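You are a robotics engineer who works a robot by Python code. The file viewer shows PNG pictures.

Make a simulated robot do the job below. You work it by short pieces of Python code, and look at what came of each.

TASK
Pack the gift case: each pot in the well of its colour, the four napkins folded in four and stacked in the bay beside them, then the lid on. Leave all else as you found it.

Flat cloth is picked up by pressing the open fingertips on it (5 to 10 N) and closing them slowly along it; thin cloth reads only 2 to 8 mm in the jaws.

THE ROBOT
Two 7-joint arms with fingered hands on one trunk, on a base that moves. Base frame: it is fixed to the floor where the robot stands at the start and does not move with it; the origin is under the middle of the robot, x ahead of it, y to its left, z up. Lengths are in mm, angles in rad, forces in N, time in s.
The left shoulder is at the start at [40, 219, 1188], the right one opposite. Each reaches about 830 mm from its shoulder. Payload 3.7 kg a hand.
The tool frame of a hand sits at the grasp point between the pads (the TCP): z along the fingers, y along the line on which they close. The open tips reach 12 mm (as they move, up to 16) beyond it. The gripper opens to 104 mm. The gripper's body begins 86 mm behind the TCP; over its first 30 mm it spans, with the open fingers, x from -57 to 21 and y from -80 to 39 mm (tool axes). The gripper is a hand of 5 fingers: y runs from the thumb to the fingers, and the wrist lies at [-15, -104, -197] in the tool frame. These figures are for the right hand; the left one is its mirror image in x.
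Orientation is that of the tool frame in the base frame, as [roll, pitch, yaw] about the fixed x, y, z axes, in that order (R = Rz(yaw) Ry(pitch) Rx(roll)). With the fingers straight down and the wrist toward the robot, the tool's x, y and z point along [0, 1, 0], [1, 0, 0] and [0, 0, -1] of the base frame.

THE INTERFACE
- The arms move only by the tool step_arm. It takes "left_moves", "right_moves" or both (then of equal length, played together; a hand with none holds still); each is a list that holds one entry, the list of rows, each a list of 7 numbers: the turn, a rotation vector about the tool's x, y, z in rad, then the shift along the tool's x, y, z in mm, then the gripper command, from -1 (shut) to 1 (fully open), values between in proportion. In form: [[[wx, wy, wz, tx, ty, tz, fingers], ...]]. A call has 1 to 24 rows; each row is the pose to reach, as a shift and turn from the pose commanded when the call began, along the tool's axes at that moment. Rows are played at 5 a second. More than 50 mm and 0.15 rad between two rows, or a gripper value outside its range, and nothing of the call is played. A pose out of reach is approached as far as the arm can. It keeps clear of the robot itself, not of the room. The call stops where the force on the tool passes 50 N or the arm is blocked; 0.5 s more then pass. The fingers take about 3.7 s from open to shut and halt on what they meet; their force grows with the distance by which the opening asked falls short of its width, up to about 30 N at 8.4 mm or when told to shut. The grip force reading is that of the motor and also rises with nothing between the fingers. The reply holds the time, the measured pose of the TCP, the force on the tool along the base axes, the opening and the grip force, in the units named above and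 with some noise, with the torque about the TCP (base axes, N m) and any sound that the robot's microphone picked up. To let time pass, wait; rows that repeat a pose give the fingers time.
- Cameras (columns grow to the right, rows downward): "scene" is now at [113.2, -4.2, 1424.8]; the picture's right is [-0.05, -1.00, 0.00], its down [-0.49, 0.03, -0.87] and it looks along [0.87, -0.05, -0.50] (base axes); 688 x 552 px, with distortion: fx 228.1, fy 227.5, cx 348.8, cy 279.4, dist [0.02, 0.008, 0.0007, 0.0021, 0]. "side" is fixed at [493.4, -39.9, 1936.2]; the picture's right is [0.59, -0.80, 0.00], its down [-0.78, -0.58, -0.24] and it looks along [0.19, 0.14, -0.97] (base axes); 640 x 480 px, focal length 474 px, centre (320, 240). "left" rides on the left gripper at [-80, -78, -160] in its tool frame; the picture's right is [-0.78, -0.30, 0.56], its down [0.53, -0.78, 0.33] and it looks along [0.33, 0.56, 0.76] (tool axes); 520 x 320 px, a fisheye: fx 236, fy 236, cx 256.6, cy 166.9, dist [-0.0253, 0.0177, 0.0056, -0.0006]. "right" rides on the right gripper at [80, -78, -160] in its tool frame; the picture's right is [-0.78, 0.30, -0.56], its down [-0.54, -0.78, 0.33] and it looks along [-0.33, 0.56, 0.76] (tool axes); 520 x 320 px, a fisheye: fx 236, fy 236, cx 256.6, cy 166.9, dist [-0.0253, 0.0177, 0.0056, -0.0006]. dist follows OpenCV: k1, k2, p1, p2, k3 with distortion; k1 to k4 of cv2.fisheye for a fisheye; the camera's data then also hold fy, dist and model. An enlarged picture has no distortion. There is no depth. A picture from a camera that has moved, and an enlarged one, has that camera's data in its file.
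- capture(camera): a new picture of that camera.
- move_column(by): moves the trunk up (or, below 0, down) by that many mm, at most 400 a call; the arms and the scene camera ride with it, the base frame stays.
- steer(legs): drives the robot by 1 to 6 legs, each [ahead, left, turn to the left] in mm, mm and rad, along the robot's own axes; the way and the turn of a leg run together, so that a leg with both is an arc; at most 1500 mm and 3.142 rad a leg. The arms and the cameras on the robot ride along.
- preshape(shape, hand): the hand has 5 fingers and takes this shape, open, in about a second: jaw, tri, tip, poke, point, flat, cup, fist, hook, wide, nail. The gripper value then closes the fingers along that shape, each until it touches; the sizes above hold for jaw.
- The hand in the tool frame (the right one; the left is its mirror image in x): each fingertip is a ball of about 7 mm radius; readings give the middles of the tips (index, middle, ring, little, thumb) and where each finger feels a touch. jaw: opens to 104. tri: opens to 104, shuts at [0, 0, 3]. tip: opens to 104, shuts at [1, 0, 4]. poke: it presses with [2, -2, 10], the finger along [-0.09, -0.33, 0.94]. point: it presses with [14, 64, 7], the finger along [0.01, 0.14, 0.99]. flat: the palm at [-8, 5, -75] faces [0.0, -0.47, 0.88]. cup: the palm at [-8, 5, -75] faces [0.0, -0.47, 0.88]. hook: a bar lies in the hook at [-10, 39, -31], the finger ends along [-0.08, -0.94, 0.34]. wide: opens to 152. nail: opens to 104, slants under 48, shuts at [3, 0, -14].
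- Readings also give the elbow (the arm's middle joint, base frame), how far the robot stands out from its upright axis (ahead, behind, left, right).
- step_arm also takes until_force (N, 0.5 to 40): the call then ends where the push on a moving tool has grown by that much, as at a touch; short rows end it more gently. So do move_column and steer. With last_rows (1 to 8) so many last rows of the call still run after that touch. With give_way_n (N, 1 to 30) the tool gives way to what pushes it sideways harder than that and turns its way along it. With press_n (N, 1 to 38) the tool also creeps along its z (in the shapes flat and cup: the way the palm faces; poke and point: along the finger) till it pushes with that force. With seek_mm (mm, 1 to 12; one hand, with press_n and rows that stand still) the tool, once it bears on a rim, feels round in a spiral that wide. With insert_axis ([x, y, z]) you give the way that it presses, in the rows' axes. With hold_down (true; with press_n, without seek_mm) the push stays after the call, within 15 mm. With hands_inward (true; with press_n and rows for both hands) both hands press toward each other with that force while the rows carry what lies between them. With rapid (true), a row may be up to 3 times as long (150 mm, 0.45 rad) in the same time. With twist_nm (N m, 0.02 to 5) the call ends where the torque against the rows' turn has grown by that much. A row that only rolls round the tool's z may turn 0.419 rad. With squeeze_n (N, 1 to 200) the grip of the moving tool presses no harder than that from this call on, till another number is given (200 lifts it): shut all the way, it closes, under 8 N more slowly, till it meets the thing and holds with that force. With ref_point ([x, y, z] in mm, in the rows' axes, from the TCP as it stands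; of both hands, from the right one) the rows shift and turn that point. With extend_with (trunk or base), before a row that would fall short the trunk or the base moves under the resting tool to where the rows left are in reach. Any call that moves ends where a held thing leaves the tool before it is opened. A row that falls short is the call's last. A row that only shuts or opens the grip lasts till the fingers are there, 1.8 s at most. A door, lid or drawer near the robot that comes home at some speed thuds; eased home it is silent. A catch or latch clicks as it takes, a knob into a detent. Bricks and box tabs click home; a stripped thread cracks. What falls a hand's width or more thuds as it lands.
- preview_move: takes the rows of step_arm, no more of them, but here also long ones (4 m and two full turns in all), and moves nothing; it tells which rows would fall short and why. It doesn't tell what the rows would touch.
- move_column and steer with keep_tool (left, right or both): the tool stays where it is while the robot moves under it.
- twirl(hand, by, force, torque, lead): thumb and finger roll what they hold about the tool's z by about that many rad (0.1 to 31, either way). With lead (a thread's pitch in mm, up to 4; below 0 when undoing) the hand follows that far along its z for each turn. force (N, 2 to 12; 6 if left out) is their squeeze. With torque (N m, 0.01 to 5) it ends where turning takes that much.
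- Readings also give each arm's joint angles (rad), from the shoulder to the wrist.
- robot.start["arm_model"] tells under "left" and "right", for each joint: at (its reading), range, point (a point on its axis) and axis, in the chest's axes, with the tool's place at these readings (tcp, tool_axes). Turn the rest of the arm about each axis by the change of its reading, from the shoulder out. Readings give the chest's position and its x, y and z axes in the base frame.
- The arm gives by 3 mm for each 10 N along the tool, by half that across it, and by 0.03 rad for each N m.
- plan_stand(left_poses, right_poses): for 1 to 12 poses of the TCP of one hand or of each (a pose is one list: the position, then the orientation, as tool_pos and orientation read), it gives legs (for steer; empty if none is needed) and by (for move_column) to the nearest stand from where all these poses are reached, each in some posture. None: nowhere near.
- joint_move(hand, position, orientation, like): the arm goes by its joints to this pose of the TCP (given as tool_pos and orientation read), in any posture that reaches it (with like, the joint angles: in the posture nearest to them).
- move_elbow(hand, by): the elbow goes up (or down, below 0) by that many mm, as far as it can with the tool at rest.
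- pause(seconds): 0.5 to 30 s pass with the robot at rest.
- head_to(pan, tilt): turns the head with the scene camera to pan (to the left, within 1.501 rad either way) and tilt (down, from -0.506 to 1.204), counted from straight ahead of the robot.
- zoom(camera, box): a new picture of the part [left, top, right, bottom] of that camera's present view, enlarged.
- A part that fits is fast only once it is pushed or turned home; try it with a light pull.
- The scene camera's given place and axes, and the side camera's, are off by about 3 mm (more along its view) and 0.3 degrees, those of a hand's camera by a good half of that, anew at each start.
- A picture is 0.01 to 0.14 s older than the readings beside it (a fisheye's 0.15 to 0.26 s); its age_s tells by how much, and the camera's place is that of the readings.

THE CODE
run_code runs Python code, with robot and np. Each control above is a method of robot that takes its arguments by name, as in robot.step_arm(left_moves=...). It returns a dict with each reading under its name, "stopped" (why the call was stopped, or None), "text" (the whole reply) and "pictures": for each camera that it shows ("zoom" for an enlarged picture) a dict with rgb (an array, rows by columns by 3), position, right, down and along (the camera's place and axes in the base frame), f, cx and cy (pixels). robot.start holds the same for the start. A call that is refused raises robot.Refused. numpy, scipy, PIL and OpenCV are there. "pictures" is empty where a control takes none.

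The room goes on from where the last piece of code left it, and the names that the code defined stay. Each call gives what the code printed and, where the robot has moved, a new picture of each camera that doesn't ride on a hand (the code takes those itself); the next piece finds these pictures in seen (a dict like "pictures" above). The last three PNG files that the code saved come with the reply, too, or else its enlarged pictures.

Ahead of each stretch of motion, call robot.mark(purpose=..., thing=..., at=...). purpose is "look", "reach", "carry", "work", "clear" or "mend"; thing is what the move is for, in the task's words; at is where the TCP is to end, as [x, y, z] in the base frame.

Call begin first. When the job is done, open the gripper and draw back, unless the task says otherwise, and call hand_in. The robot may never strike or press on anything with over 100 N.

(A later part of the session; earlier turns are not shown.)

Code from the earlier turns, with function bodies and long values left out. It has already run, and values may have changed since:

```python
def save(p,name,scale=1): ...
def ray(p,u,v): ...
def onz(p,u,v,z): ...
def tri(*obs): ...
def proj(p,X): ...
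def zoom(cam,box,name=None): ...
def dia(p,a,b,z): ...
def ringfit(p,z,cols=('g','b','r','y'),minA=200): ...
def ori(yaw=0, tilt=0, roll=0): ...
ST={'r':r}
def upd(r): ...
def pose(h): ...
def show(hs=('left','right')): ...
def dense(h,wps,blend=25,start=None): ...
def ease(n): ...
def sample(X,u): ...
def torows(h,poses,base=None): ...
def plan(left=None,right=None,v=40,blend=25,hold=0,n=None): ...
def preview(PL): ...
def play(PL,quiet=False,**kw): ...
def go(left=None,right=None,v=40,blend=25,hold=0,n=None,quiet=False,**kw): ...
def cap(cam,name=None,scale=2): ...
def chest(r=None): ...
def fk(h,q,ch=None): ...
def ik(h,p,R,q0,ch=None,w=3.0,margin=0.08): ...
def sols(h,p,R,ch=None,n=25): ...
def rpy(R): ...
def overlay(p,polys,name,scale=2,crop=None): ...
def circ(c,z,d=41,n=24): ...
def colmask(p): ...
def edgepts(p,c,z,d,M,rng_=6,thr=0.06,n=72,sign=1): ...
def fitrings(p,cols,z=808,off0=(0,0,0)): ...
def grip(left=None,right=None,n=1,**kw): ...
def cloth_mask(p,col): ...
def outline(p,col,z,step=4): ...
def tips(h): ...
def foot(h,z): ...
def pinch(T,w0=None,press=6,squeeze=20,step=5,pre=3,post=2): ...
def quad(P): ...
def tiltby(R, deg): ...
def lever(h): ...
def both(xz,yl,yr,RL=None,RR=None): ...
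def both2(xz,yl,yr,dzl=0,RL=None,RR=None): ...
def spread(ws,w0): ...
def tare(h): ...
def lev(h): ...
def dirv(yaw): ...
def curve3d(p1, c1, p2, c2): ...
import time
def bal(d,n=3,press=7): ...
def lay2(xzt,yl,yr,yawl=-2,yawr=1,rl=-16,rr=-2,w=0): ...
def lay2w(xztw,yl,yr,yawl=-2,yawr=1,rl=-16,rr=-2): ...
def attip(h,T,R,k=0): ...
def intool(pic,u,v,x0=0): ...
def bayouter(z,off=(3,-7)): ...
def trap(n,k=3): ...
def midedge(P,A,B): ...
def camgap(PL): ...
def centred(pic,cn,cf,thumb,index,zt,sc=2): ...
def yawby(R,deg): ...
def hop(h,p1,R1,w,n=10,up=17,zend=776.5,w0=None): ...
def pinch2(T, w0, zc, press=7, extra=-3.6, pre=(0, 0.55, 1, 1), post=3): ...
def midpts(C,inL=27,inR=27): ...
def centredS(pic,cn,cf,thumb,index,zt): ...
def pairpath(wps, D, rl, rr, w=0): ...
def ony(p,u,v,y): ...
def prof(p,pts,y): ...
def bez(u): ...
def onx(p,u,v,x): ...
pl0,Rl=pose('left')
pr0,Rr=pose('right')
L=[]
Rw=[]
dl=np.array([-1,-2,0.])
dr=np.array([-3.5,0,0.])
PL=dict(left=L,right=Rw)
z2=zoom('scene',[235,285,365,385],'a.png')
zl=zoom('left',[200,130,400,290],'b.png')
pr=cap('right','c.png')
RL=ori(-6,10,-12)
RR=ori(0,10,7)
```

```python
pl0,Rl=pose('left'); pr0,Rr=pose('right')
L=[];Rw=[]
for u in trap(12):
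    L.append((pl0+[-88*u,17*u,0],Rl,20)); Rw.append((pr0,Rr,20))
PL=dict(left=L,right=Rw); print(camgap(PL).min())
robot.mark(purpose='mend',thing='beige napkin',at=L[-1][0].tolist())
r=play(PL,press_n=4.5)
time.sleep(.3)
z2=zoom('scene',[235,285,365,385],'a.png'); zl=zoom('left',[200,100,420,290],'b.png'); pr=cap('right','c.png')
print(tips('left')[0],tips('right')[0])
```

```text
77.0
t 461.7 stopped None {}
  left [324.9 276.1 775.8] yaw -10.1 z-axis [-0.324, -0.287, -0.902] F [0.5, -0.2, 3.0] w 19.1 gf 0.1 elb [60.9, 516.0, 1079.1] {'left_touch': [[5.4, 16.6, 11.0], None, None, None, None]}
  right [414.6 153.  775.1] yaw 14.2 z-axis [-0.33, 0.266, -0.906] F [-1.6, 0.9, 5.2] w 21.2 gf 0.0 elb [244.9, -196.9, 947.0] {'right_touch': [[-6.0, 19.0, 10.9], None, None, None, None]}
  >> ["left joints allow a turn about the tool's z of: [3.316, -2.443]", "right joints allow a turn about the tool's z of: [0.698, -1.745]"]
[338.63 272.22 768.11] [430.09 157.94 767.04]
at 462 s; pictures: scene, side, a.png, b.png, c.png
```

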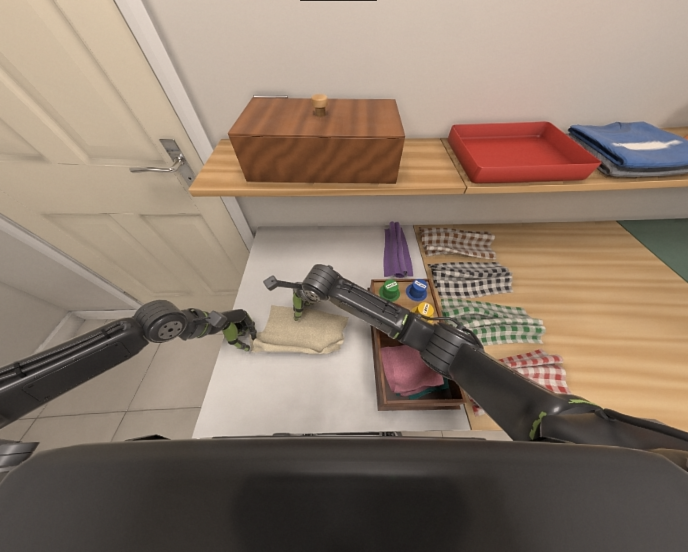

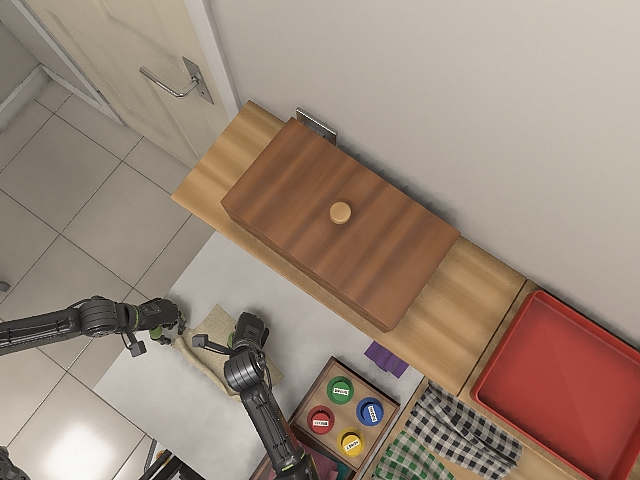

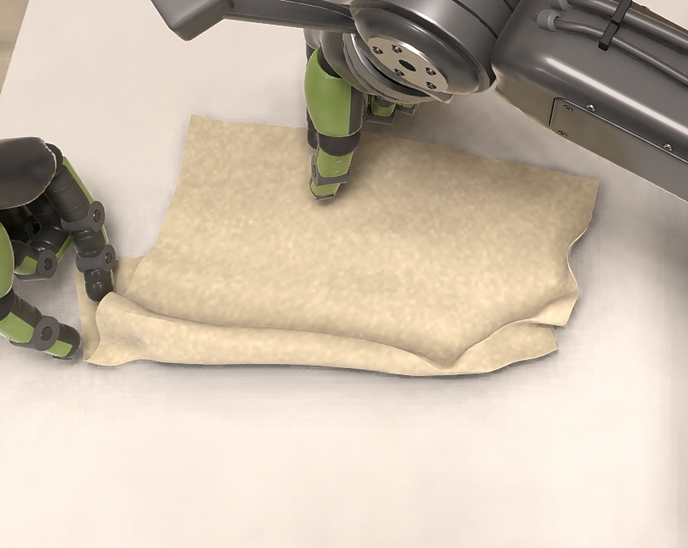

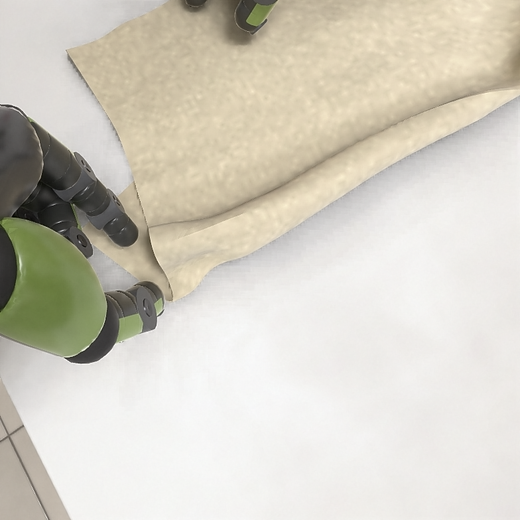

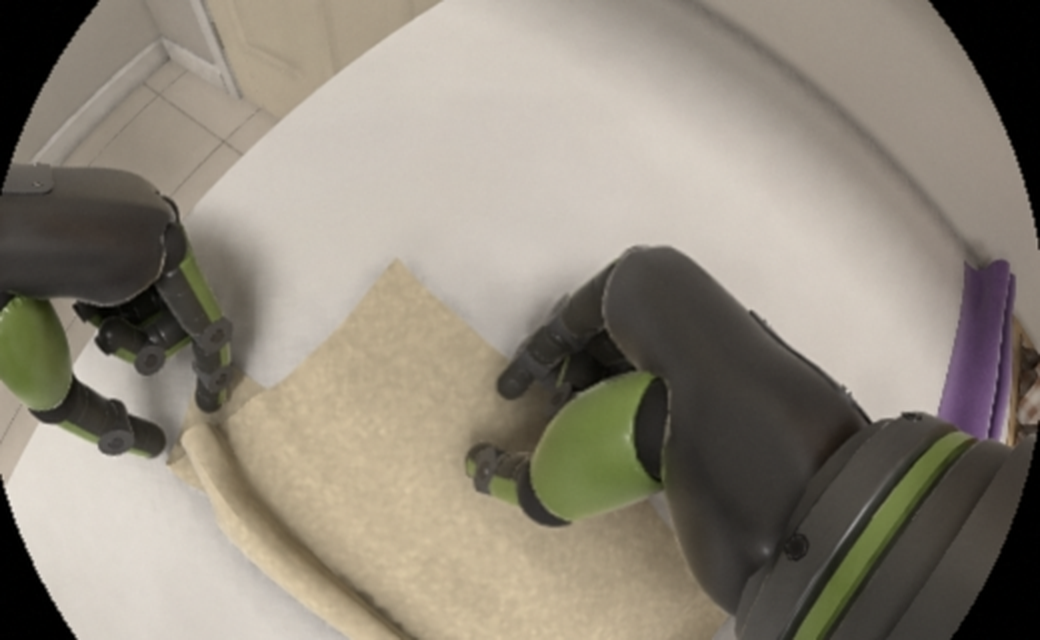

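```python
for n,(u,v,z) in dict(B1=(115,293,778),B2=(200,325,772),B3=(300,333,772),C1=(200,363,763),C2=(300,366,763)).items(): print('scene',n,onz(z2,u,v,z).round(1))
pl0,Rl=pose('left'); pr0,Rr=pose('right')
RL=ori(-10,-17,-26)
tipo=np.array([-0.3,36.2,4.3])
def at56(T,R): return np.array(T,float)-R@tipo
wp=[(pl0+[4,0,12],Rl,20),(at56([352,240,795],RL),RL,56),(at56([350,207,786],RL),RL,56),(at56([348,203,774.5],RL),RL,56)]
P1=plan(left=wp,v=18,blend=10)['left']
p1=at56([348,203,774],RL)
P2=[(p1+[-88*u,0,0],RL,56) for u in trap(12,2)]
PL=dict(left=P1+P2)
print(len(P1),camgap(dict(left=PL['left'],right=[(pr0,Rr,20)]*len(PL['left']))),preview(PL))
print(pl0, 'F',ST['r']['left_ft_force'])
```

```text
scene B1 [329.5 257.5 778. ]
scene B2 [314.6 211.6 772. ]
scene B3 [310.4 158.8 772. ]
scene C1 [297.6 210.7 763. ]
scene C2 [296.2 158.5 763. ]
7 [125. 124. 124. 118. 108. 104. 102. 106. 113. 120. 128. 135. 143. 150. 158. 165. 173. 181. 185.] every row is in reach
left fingertips at the last pose, as now bent (base frame): [[241.0, 206.0, 779.0], [239.0, 237.0, 825.0], [240.0, 256.0, 826.0], [241.0, 268.0, 828.0], [209.0, 212.0, 790.0]]
[324.9 276.1 775.8] F [0.5, -0.2, 3.0]
at 462 s; pictures: scene, side
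```

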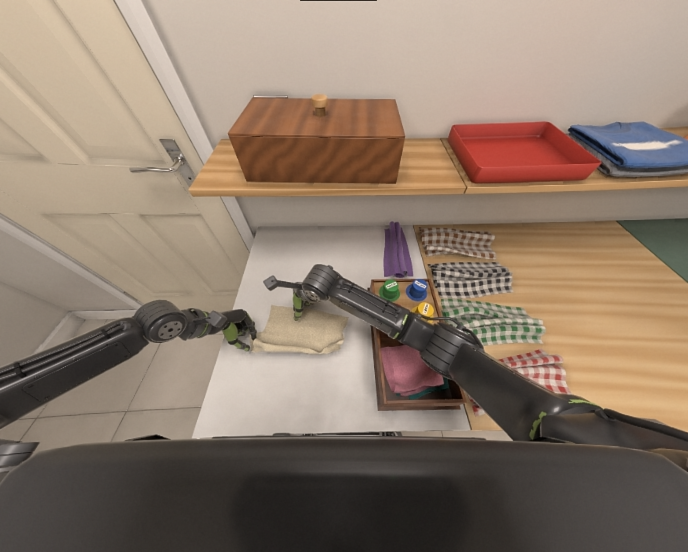

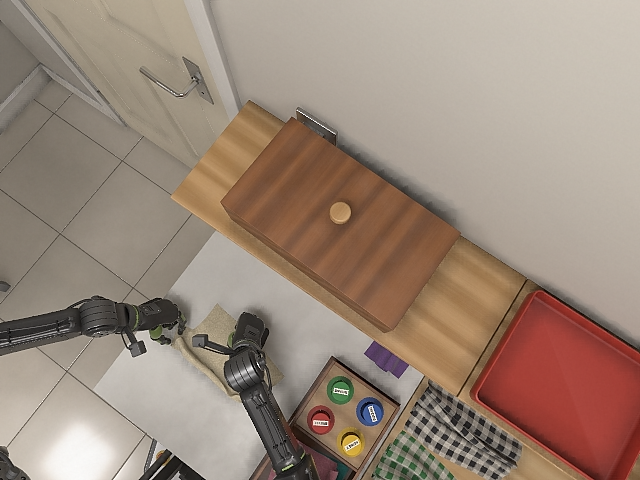

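```python
wp=[(pl0+[4,0,12],Rl,20),(at56([350,238,795],RL),RL,56),(at56([344,195,786],RL),RL,56),(at56([340,190,774.5],RL),RL,56)]
PL=plan(left=wp,v=18,blend=10)
robot.mark(purpose='mend',thing='beige napkin',at=at56([268,190,771],RL).tolist())
r=play(PL); T=tips('left')[0]; print(T)
p,R=pose('left'); dz=771.3-T[2]
rows=[(p+[-72*u,0,dz*min(1,(i+1)/2)],R,56) for i,u in enumerate(trap(11,2))]
r=play({'left':rows}); print(tips('left')[0])
time.sleep(.3)
z2=zoom('scene',[235,285,365,385],'a.png'); zl=cap('left','b.png'); pr=cap('right','c.png')
```

```text
t 463.8 stopped None {}
  left [307.1 197.9 787.3] yaw -10.0 z-axis [-0.342, -0.387, -0.856] F [-0.2, -0.1, 0.3] w 53.4 gf 0.1 elb [65.1, 499.0, 1040.2] {}
  >> ["left joints allow a turn about the tool's z of: [3.491, -2.269]"]
[338.49 190.45 774.04]
t 466.3 stopped None {}
  left [235.1 197.8 784.4] yaw -10.0 z-axis [-0.341, -0.385, -0.857] F [-0.1, -0.2, 0.1] w 54.2 gf 0.0 elb [33.0, 518.0, 1082.0] {}
  >> ["left joints allow a turn about the tool's z of: [0.349, -2.094]"]
[266.5  190.33 771.19]
at 466 s; pictures: scene, side, a.png, b.png, c.png
```

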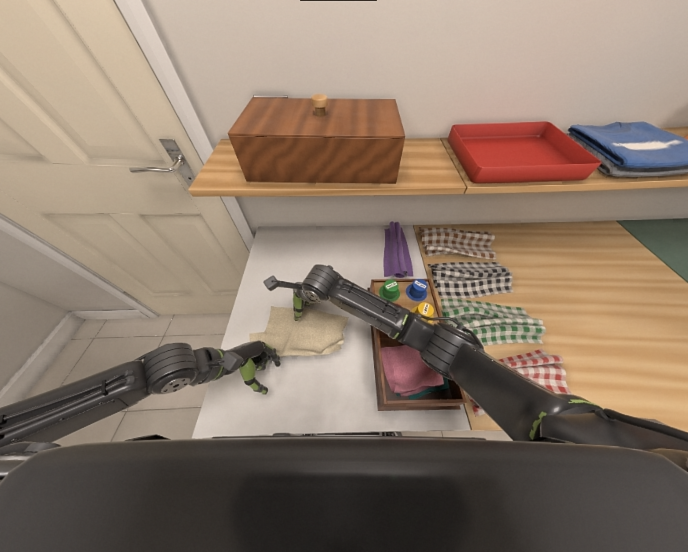

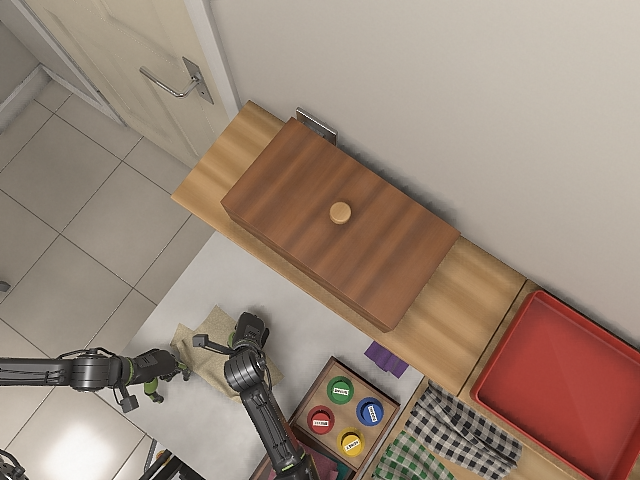

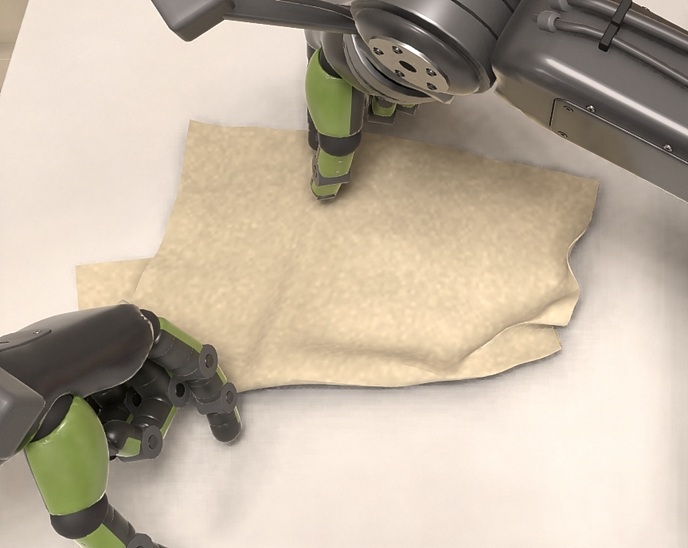

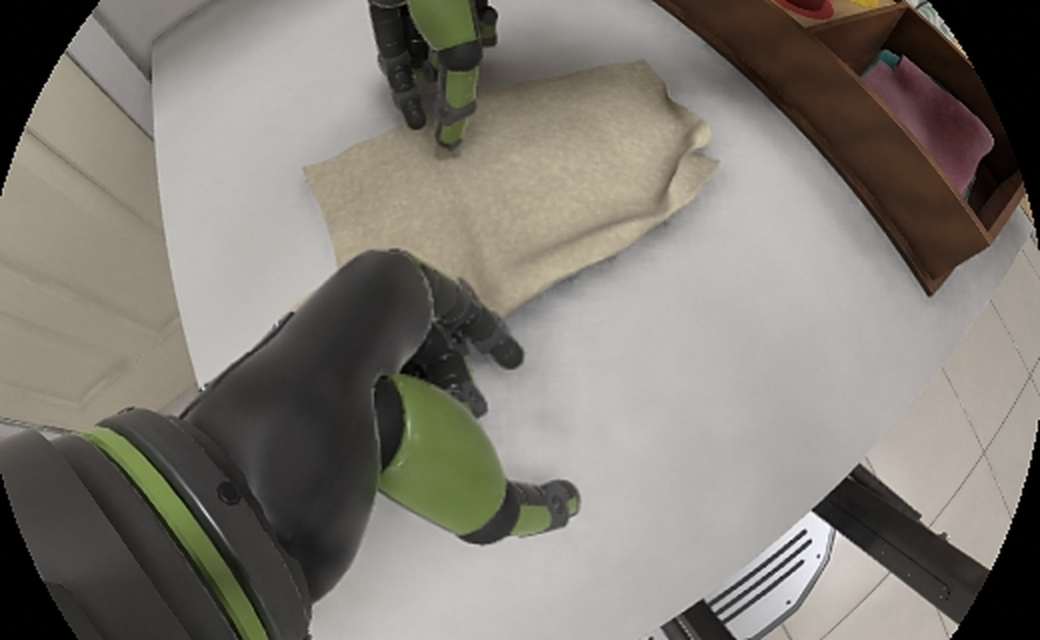

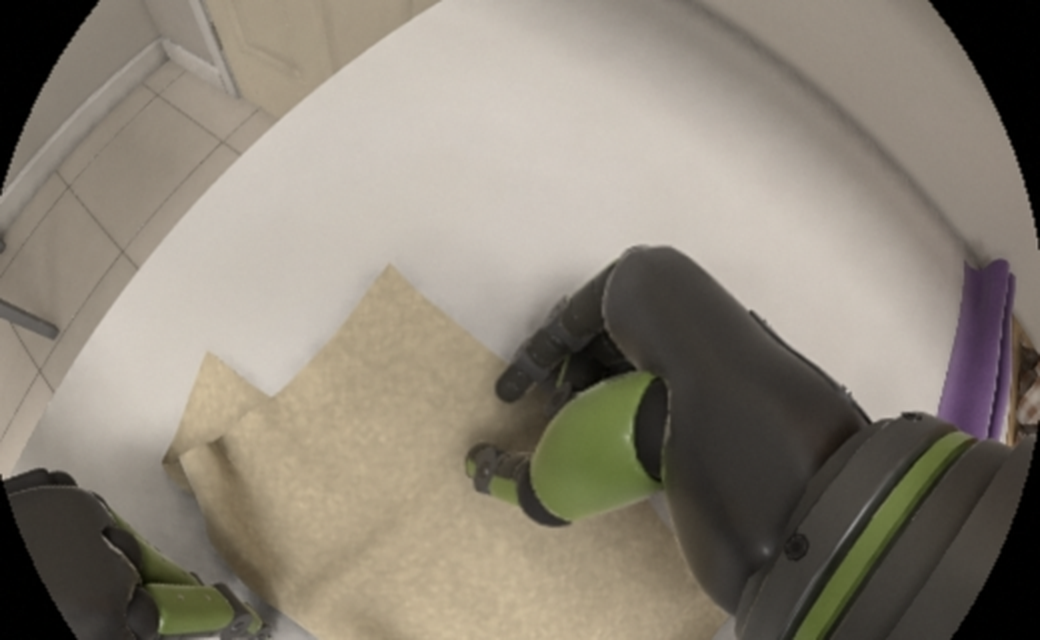

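```python
TL=onz(z2,190,121,757); TR=onz(z2,598,181,757); print(TL,TR,onz(z2,245,126,757),onz(z2,555,172,757))
e=(TL-TR)/np.linalg.norm(TL-TR); nrm=np.array([e[1],-e[0],0])
pinL=TL-26*e-11*nrm+[2,-2,0]; pinR=TR+26*e-9*nrm+[2.5,-7,0]
RL=ori(-6,11,-12); RR=ori(-2,11,7)
th=np.array([0.4,-22.8,3.1])
tl=np.r_[pinL[:2],776]-RL@th; tr_=np.r_[pinR[:2],777]-RR@th
pl0,Rl=pose('left'); pr0,Rr=pose('right')
PL=plan(left=[(pl0+[6,0,22],Rl,50),(tl+[-45,0,34],RL,30),(tl,RL,30)],right=[(pr0+[0,-2,22],Rr,20),(tr_+[0,25,30],RR,30),(tr_,RR,30)],v=30,blend=18)
print(pinL,pinR,len(PL['left']),camgap(PL),preview(PL))
```

```text
[443.47 246.73 757.  ] [404.95   4.46 757.  ] [440.2  213.53 757.  ] [410.6   29.33 757.  ]
[430.53 220.78 757.  ] [402.64  24.55 757.  ] 11 [170. 162. 143. 125. 108.  93.  82.  75.  81.  94. 101.] every row is in reach
left fingertips at the last pose, as now bent (base frame): [[487.0, 215.0, 786.0], [442.0, 239.0, 826.0], [440.0, 257.0, 829.0], [439.0, 269.0, 834.0], [417.0, 222.0, 773.0]]
right fingertips at the last pose, as now bent (base frame): [[441.0, 22.0, 782.0], [411.0, 8.0, 826.0], [406.0, -9.0, 832.0], [403.0, -20.0, 837.0], [407.0, 23.0, 776.0]]
at 466 s; pictures: scene, side
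```

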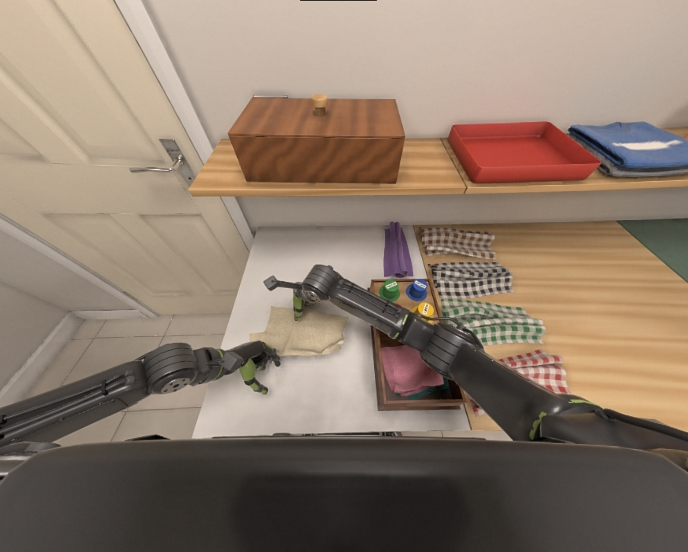

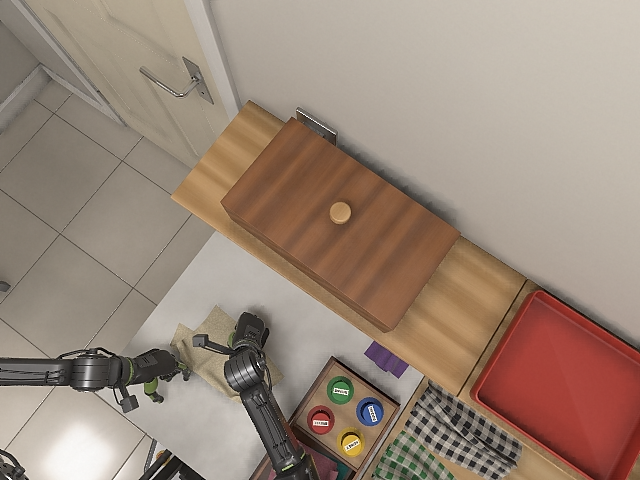

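```python
robot.mark(purpose='mend',thing='beige napkin',at=tl.tolist())
r=play(PL); tare('left'); tare('right')
Tl=tips('left')[4]; Tr=tips('right')[4]; print(Tl,Tr)
pl0,Rl=pose('left'); pr0,Rr=pose('right')
dl=np.r_[pinL[:2]-Tl[:2]-[0.7,0],0]; dr=np.r_[pinR[:2]-Tr[:2]-[0.7,0],0]
L=[];Rw=[]
for u in (0.6,0.9,1):
    L.append((pl0+dl+[0,0,(766.3-Tl[2])*u],Rl,30)); Rw.append((pr0+dr+[0,0,(766.0-Tr[2])*u],Rr,30))
c0=(pinL+pinR)[:2]/2; v0=(pinL-pinR)[:2]; Dp=np.linalg.norm(v0); a0=np.arctan2(v0[0],v0[1]); c1=np.array([588,136.])
for u in trap(21):
    c=c0+(c1-c0)*u; a=a0*(1-u); v=np.array([np.sin(a),np.cos(a)])*(Dp-1*u)/2
    L.append((L[2][0]+np.r_[c+v-pinL[:2],0],Rl,30)); Rw.append((Rw[2][0]+np.r_[c-v-pinR[:2],0],Rr,30))
PL=dict(left=L,right=Rw); pv=preview(PL); print(camgap(PL).min(),pv[:30])
if pv.startswith('every'):
    robot.mark(purpose='mend',thing='beige napkin',at=L[-1][0].tolist())
    r=play(PL,press_n=4.5)
time.sleep(.3)
z2=zoom('scene',[245,245,375,345],'a.png'); zl=cap('left','b.png'); zs=zoom('side',[170,240,340,410],'c.png')
```

```text
t 469.0 stopped None {}
  left [452.1 219.4 783.1] yaw -6.1 z-axis [0.158, -0.228, -0.961] F [-0.4, 0.0, 0.1] w 31.3 gf 0.1 elb [83.1, 458.9, 984.9] {}
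  right [423.7  22.1 782.4] yaw -2.0 z-axis [0.19, 0.115, -0.975] F [-1.0, 0.3, -0.5] w 26.4 gf 0.0 elb [201.0, -294.1, 926.0] {}
  >> ["left joints allow a turn about the tool's z of: [0.524, -1.92]", "right joints allow a turn about the tool's z of: [1.047, -1.745]"]
[430.16 221.04 775.57] [401.8   23.92 775.27]
101.0 every row is in reach
left fin
t 474.3 stopped None {}
  left [609.3 233.8 775.8] yaw -6.0 z-axis [0.155, -0.23, -0.961] F [-0.4, -0.1, 1.4] w 33.3 gf 0.1 elb [203.2, 401.9, 986.9] {}
  right [608.7  35.3 776.8] yaw -1.9 z-axis [0.19, 0.114, -0.975] F [-1.4, 0.2, 0.4] w 27.3 gf 0.1 elb [274.1, -221.0, 974.1] {}
  >> ["left joints allow a turn about the tool's z of: [0.175, -2.269]", "right joints allow a turn about the tool's z of: [0.873, -0.873]"]
at 474 s; pictures: scene, side, a.png, b.png, c.png
```

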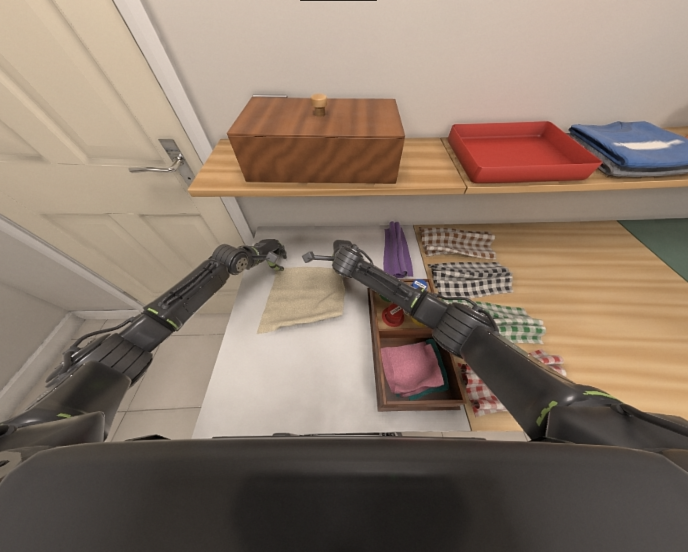

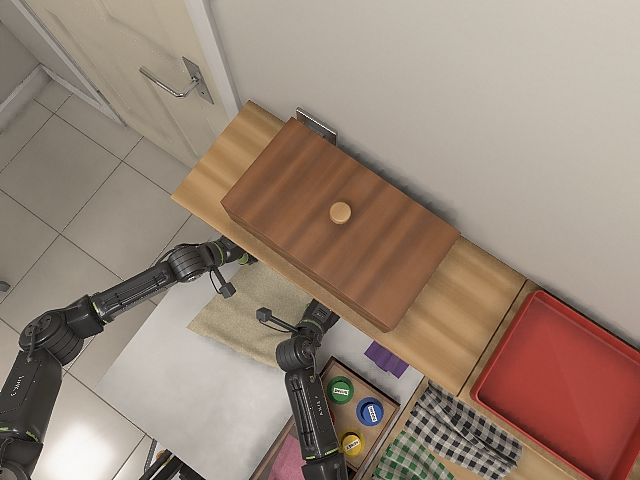

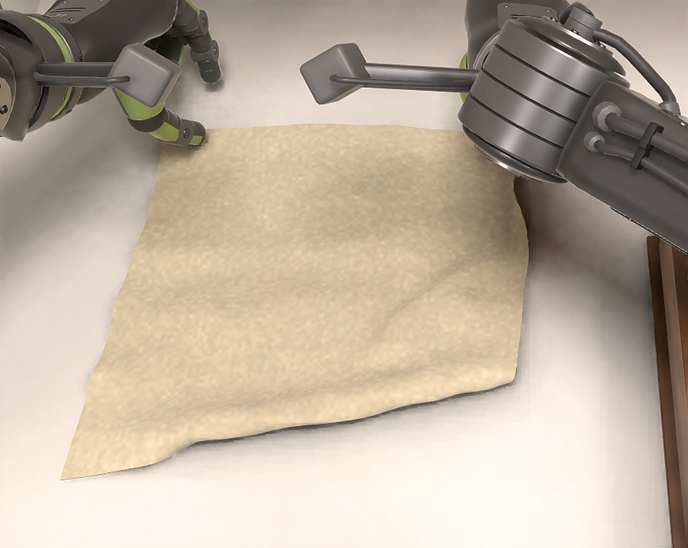

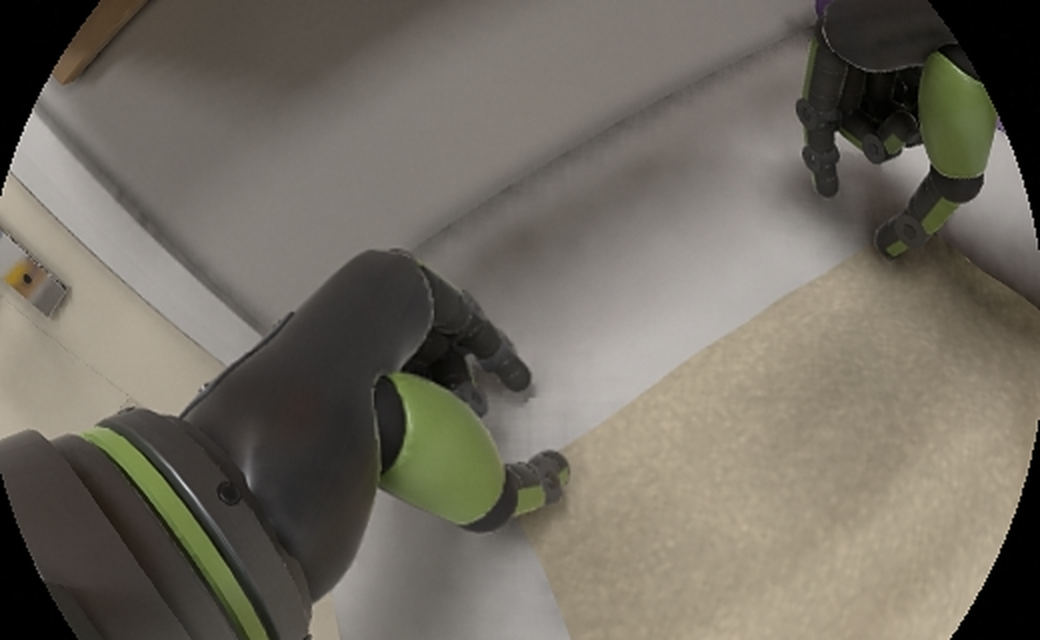

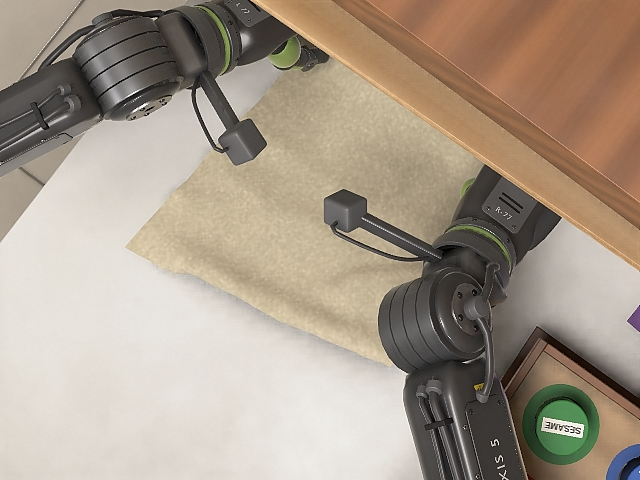

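```python
for n,(u,v) in dict(NL=(61,479),n1=(165,459),n2=(350,419),NRfold=(515,380),r1=(528,250),r2=(515,180),far=(330,124),farL=(210,128),l1=(160,150)).items(): print('scene',n,onz(z2,u,v,758).round(1))
print(tips('left')[4],tips('right')[4]); print(ST['r']['text'][:600])
zq=zoom('scene',[305,295,355,335],'a.png'); pr=cap('right','b.png')
```

```text
scene NL [352.6 269.4 758. ]
scene n1 [364.4 214.5 758. ]
scene n2 [388.7 114.3 758. ]
scene NRfold [413.3  21.3 758. ]
scene r1 [502.5  14.9 758. ]
scene r2 [556.3  23.9 758. ]
scene far [602.3 148.4 758. ]
scene farL [598.6 228.1 758. ]
scene l1 [580.1 258.  758. ]
[586.29 234.86 768.19] [586.79  37.09 769.67]
time_s: 474.3
left_tool_pos: [609.3, 233.8, 775.8]
left_orientation: [2.954, 0.211, 1.427]
left_ft_force: [-0.4, -0.1, 1.4]
left_wrist_torque: [0.03, 0.02, 0.02]
left_width: 33.3
left_grasp_force: 0.1
left_shape: tip
left_fingertips: [[-0.3, 22.8, 4.4], [9.2, -3.8, -47.2], [25.6, -7.6, -54.6], [36.5, -8.0, -61.3], [-0.6, -24.0, 3.5]]
left_joint angles: [0.623, 0.658, -0.78, 1.318, 0.784, -0.621, 0.396]
left_elbow: [203.2, 401.9, 986.9]
right_tool_pos: [608.7, 35.3, 776.8]
right_orientation: [2.952, -0.118, 1.56]
right_ft_force: [-1.4, 0.2, 0.4]
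right_wrist_torque: [-0.04, -0.18, -0.06]
right_w
at 474 s; pictures: a.png, b.png
```

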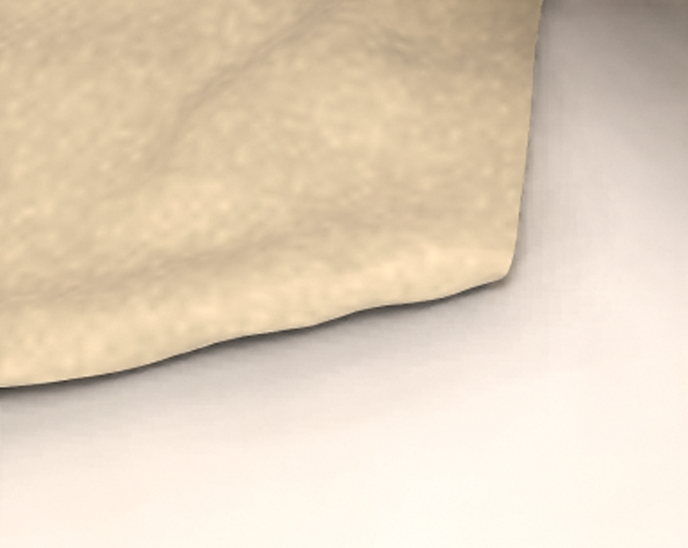

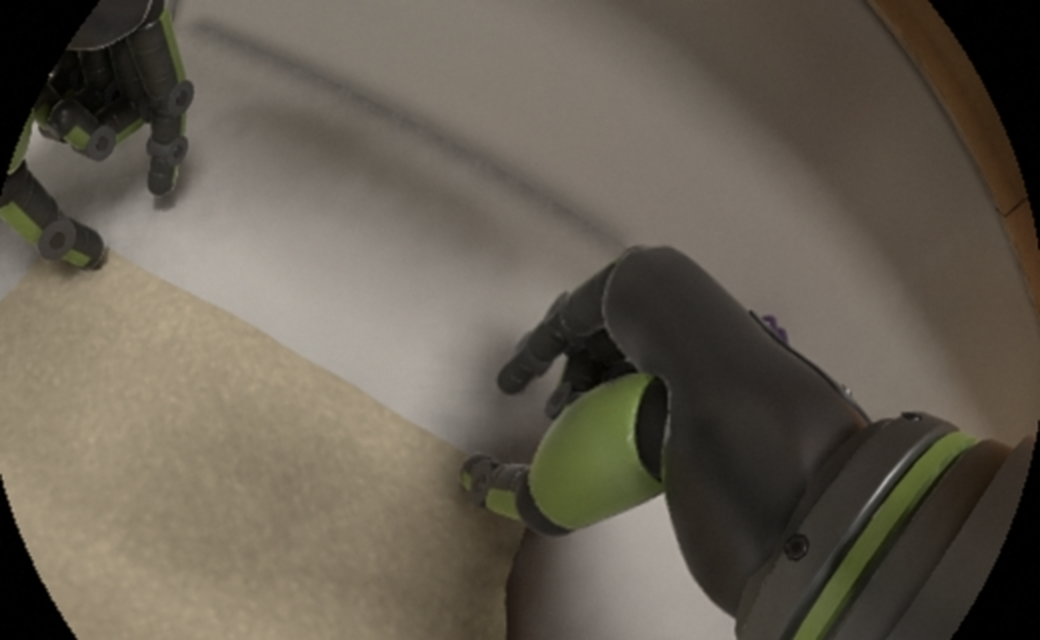

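```python
pl0,Rl=pose('left'); pr0,Rr=pose('right')
L=[(pl0+[0,0,-1],Rl,30)];Rw=[(pr0+[0,0,-1.3],Rr,30)]
for u in trap(10,2):
    L.append((pl0+[68*u,12*u,-1-0.6*u],Rl,30)); Rw.append((pr0+[72*u,12*u,-1.3-0.6*u],Rr,30))
PL=dict(left=L,right=Rw); pv=preview(PL); print(camgap(PL).min(),pv[:300])
if pv.startswith('every'):
    robot.mark(purpose='mend',thing='beige napkin',at=L[-1][0].tolist())
    r=play(PL,press_n=5)
time.sleep(.3)
z2=zoom('scene',[250,235,370,330],'a.png'); zl=cap('left','b.png'); pr=cap('right','c.png')
```

```text
102.0 every row is in reach
left fingertips at the last pose, as now bent (base frame): [[699.0, 243.0, 775.0], [667.0, 266.0, 817.0], [665.0, 283.0, 821.0], [664.0, 297.0, 824.0], [654.0, 248.0, 767.0]]
right fingertips at the last pose, as now bent (base frame): [[702.0, 47.0, 774.0], [667.0, 33.0, 818.
t 476.9 stopped None {}
  left [678.  246.3 776.5] yaw -6.1 z-axis [0.162, -0.228, -0.96] F [-0.8, -0.3, 3.1] w 31.3 gf 0.1 elb [260.1, 358.2, 1006.9] {}
  right [681.1  47.4 775.7] yaw -1.8 z-axis [0.187, 0.116, -0.976] F [-1.5, 0.3, 1.1] w 29.0 gf 0.1 elb [304.0, -143.9, 1027.9] {}
  >> ["left joints allow a turn about the tool's z of: [0.0, 0.0]", "right joints allow a turn about the tool's z of: [0.175, -0.349]"]
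at 477 s; pictures: scene, side, a.png, b.png, c.png
```

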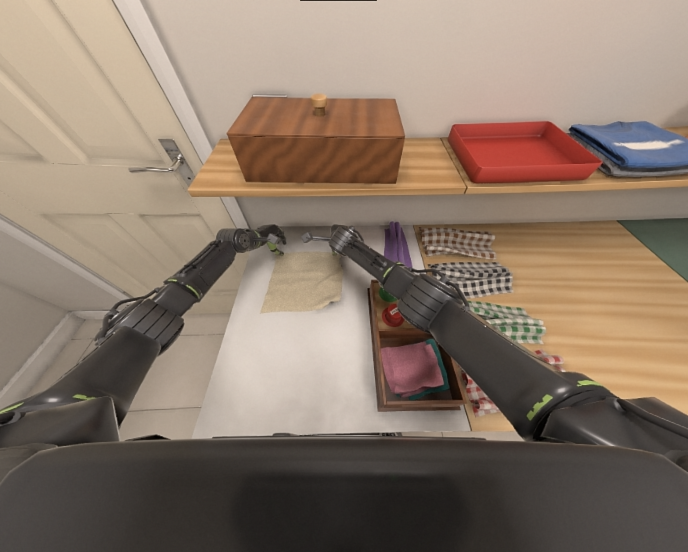

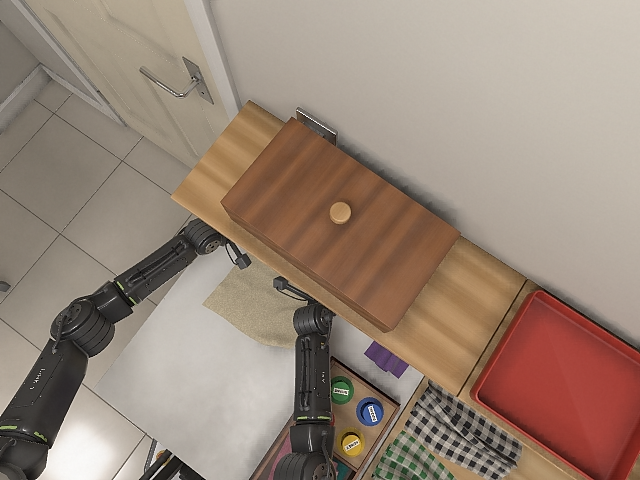

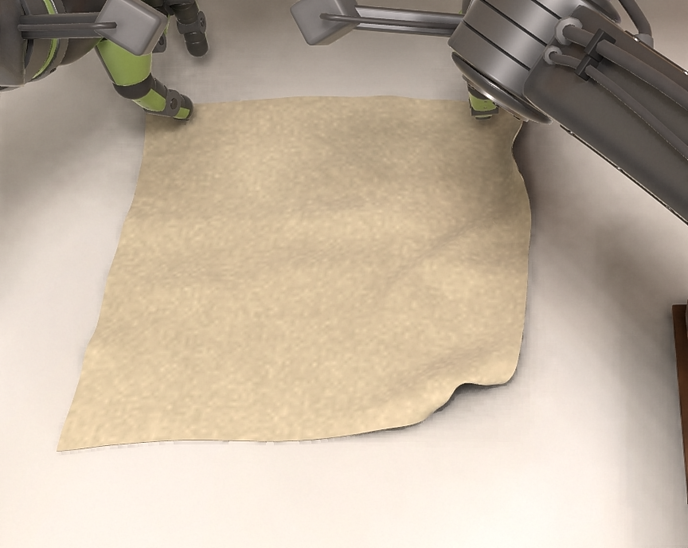

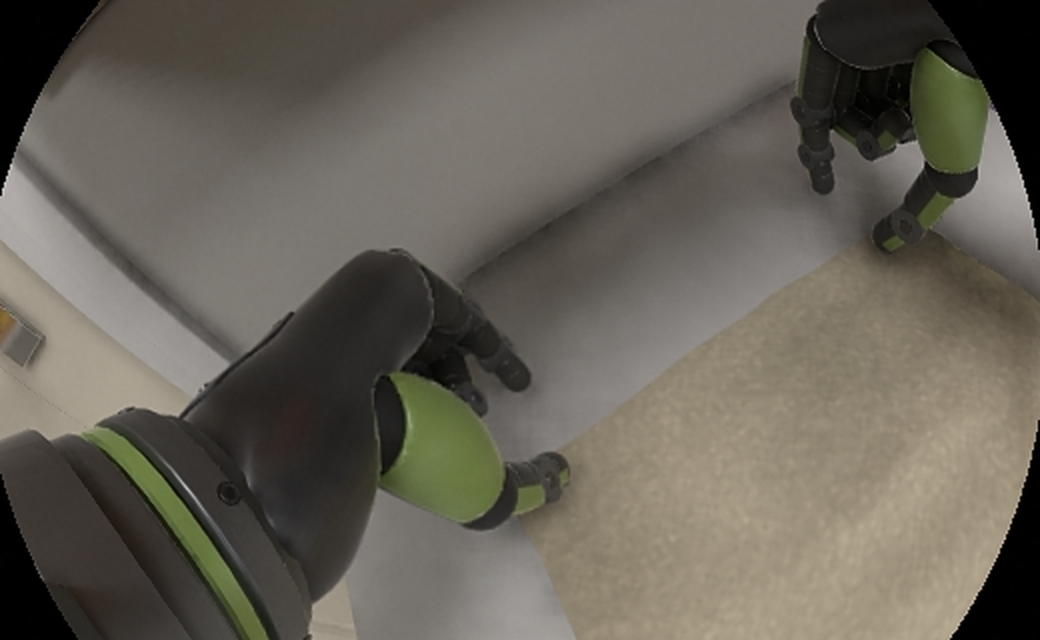

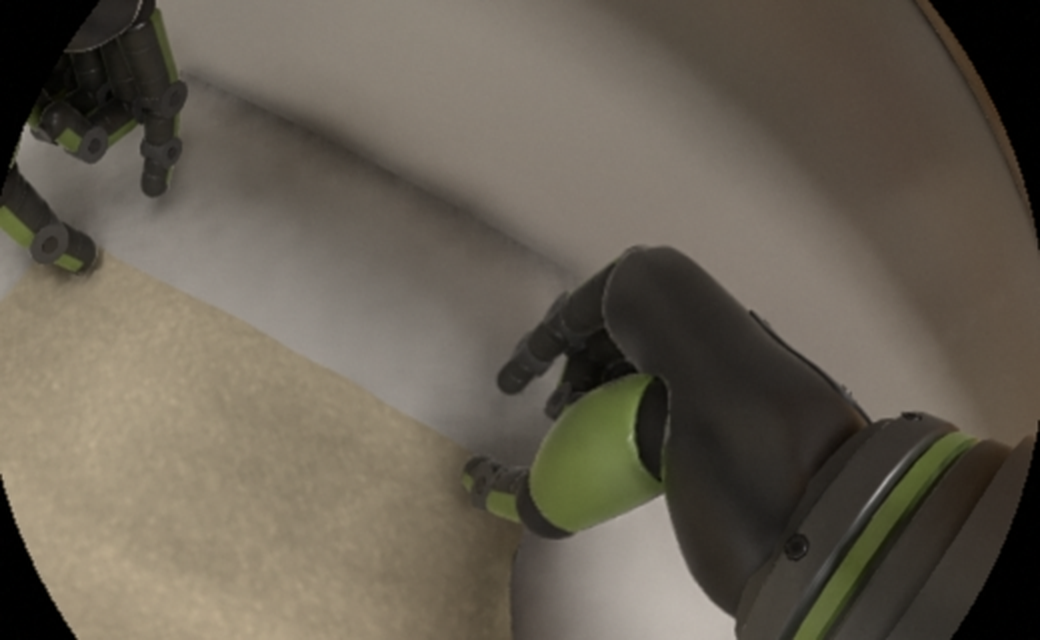

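```python
P={}
for n,(u,v) in dict(NL=(57,451),n1=(300,440),n2=(420,422),NRf=(512,381),r1=(530,250),r1b=(531,210),r2=(514,155),r3=(523,122),far=(330,97),farL=(200,103),farR=(465,100),l0=(146,120),l1=(118,245)).items(): P[n]=onz(z2,u,v,756.5); print('scene',n,P[n].round(1))
for n,(u,v) in dict(farL=(570,444),l=(545,570),l0=(520,522),far=(700,350),farR=(868,250),r=(950,245),r2=(1035,300)).items(): print('left',n,onz(zl,u/2,v/2,760.5).round(1))
for n,(u,v) in dict(farR=(458,447),far=(300,355),r=(516,560),r2=(513,630)).items(): print('right',n,onz(pr,u/2,v/2,761).round(1))
print(tips('left')[4],tips('right')[4])
```

```text
scene NL [419.2 275.1 756.5]
scene n1 [426.1 145.5 756.5]
scene n2 [437.2  81.4 756.5]
scene NRf [463.   31.9 756.5]
scene r1 [552.9  23.5 756.5]
scene r1b [582.9  23.4 756.5]
scene r2 [626.5  34.9 756.5]
scene r3 [654.   29.8 756.5]
scene far [675.2 155.8 756.5]
scene farL [669.8 239.4 756.5]
scene farR [672.9  67.8 756.5]
scene l0 [655.1 271.7 756.5]
scene l1 [556.  269.8 756.5]
left farL [666.5 235.5 760.5]
left l [621.4 265.8 760.5]
left l0 [645.3 268.1 760.5]
left far [672.1 166.9 760.5]
left farR [662.8  66.5 760.5]
left r [635.7  28.9 760.5]
left r2 [586.1  21.6 760.5]
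right farR [669.   58.2 761. ]
right far [673.8 132.9 761. ]
right r [630.9  21.6 761. ]
right r2 [601.8  16.8 761. ]
[656.01 248.15 768.92] [659.17  49.15 768.64]
at 477 s; pictures: none, as the robot has not moved
```

```python
RL=tiltby(ori(-1,0,-12),-0.15); RR=tiltby(ori(0,0,7),-0.15)
pl0,Rl=pose('left'); pr0,Rr=pose('right')
PL=plan(left=[(pl0+[-4,0,18],Rl,30),([565,241,796],RL,42),([543,240.5,787],RL,42),([543,240.5,776.5],RL,42)],right=[(pr0+[-4,0,18],Rr,30),([568,43,796],RR,42),([546,42.5,787],RR,42),([546,42.5,776.5],RR,42)],v=26,blend=12)
pv=preview(PL); print(len(PL['left']),camgap(PL).min(),pv[:100])
if pv.startswith('every'):
    robot.mark(purpose='reach',thing='beige napkin',at=[543,240,769])
    r=play(PL); tare('left'); tare('right')
    PL={h:[(np.r_[pose(h)[0][:2],z],pose(h)[1],42) for z in (772,769.3,768.5,768.5,768.5)] for h in ('left','right')}
    r=play(PL,press_n=6.5); print(lev('left'),lev('right'))
time.sleep(.3)
z2=zoom('scene',[250,235,370,330],'a.png'); zl=cap('left','b.png'); pr=cap('right','c.png')
print(tips('left')[[0,4]],tips('right')[[0,4]])
```

```text
9 95.0 every row is in reach
left fingertips at the last pose, as now bent (base frame): [[564.0, 239.0, 77
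t 479.2 stopped None {}
  left [542.4 239.8 774.9] yaw -1.0 z-axis [-0.005, -0.209, -0.978] F [-0.3, -0.1, 0.2] w 40.0 gf 0.0 elb [176.9, 429.1, 994.0] {}
  right [545.1  42.7 775.3] yaw -0.4 z-axis [0.0, 0.122, -0.993] F [-0.8, 0.8, 0.0] w 40.9 gf 0.0 elb [282.9, -246.0, 986.1] {}
  >> ["left joints allow a turn about the tool's z of: [1.745, -2.443]", "right joints allow a turn about the tool's z of: [1.047, -1.745]"]
t 480.7 stopped None {}
  left [543.  239.7 771.2] yaw -1.0 z-axis [-0.005, -0.209, -0.978] F [-0.5, 1.0, 7.6] w 42.6 gf 0.0 elb [177.9, 427.0, 992.0] {'left_touch': [[4.9, 28.7, 10.7], None, None, None, [6.6, -30.9, 11.2]]}
  right [545.6  43.4 771.8] yaw -0.2 z-axis [0.004, 0.124, -0.992] F [-0.9, 0.5, 6.2] w 42.3 gf 0.1 elb [281.9, -242.9, 985.1] {}
  >> ["left joints allow a turn about the tool's z of: [1.745, -2.443]", "right joints allow a turn about the tool's z of: [1.047, -0.873]"]
(8.4, -25.6) (7.9, -5.0)
[[571.06 237.76 766.86]
 [513.99 239.87 768.15]] [[573.81  43.38 768.89]
 [516.81  43.59 768.48]]
at 481 s; pictures: scene, side, a.png, b.png, c.png
```

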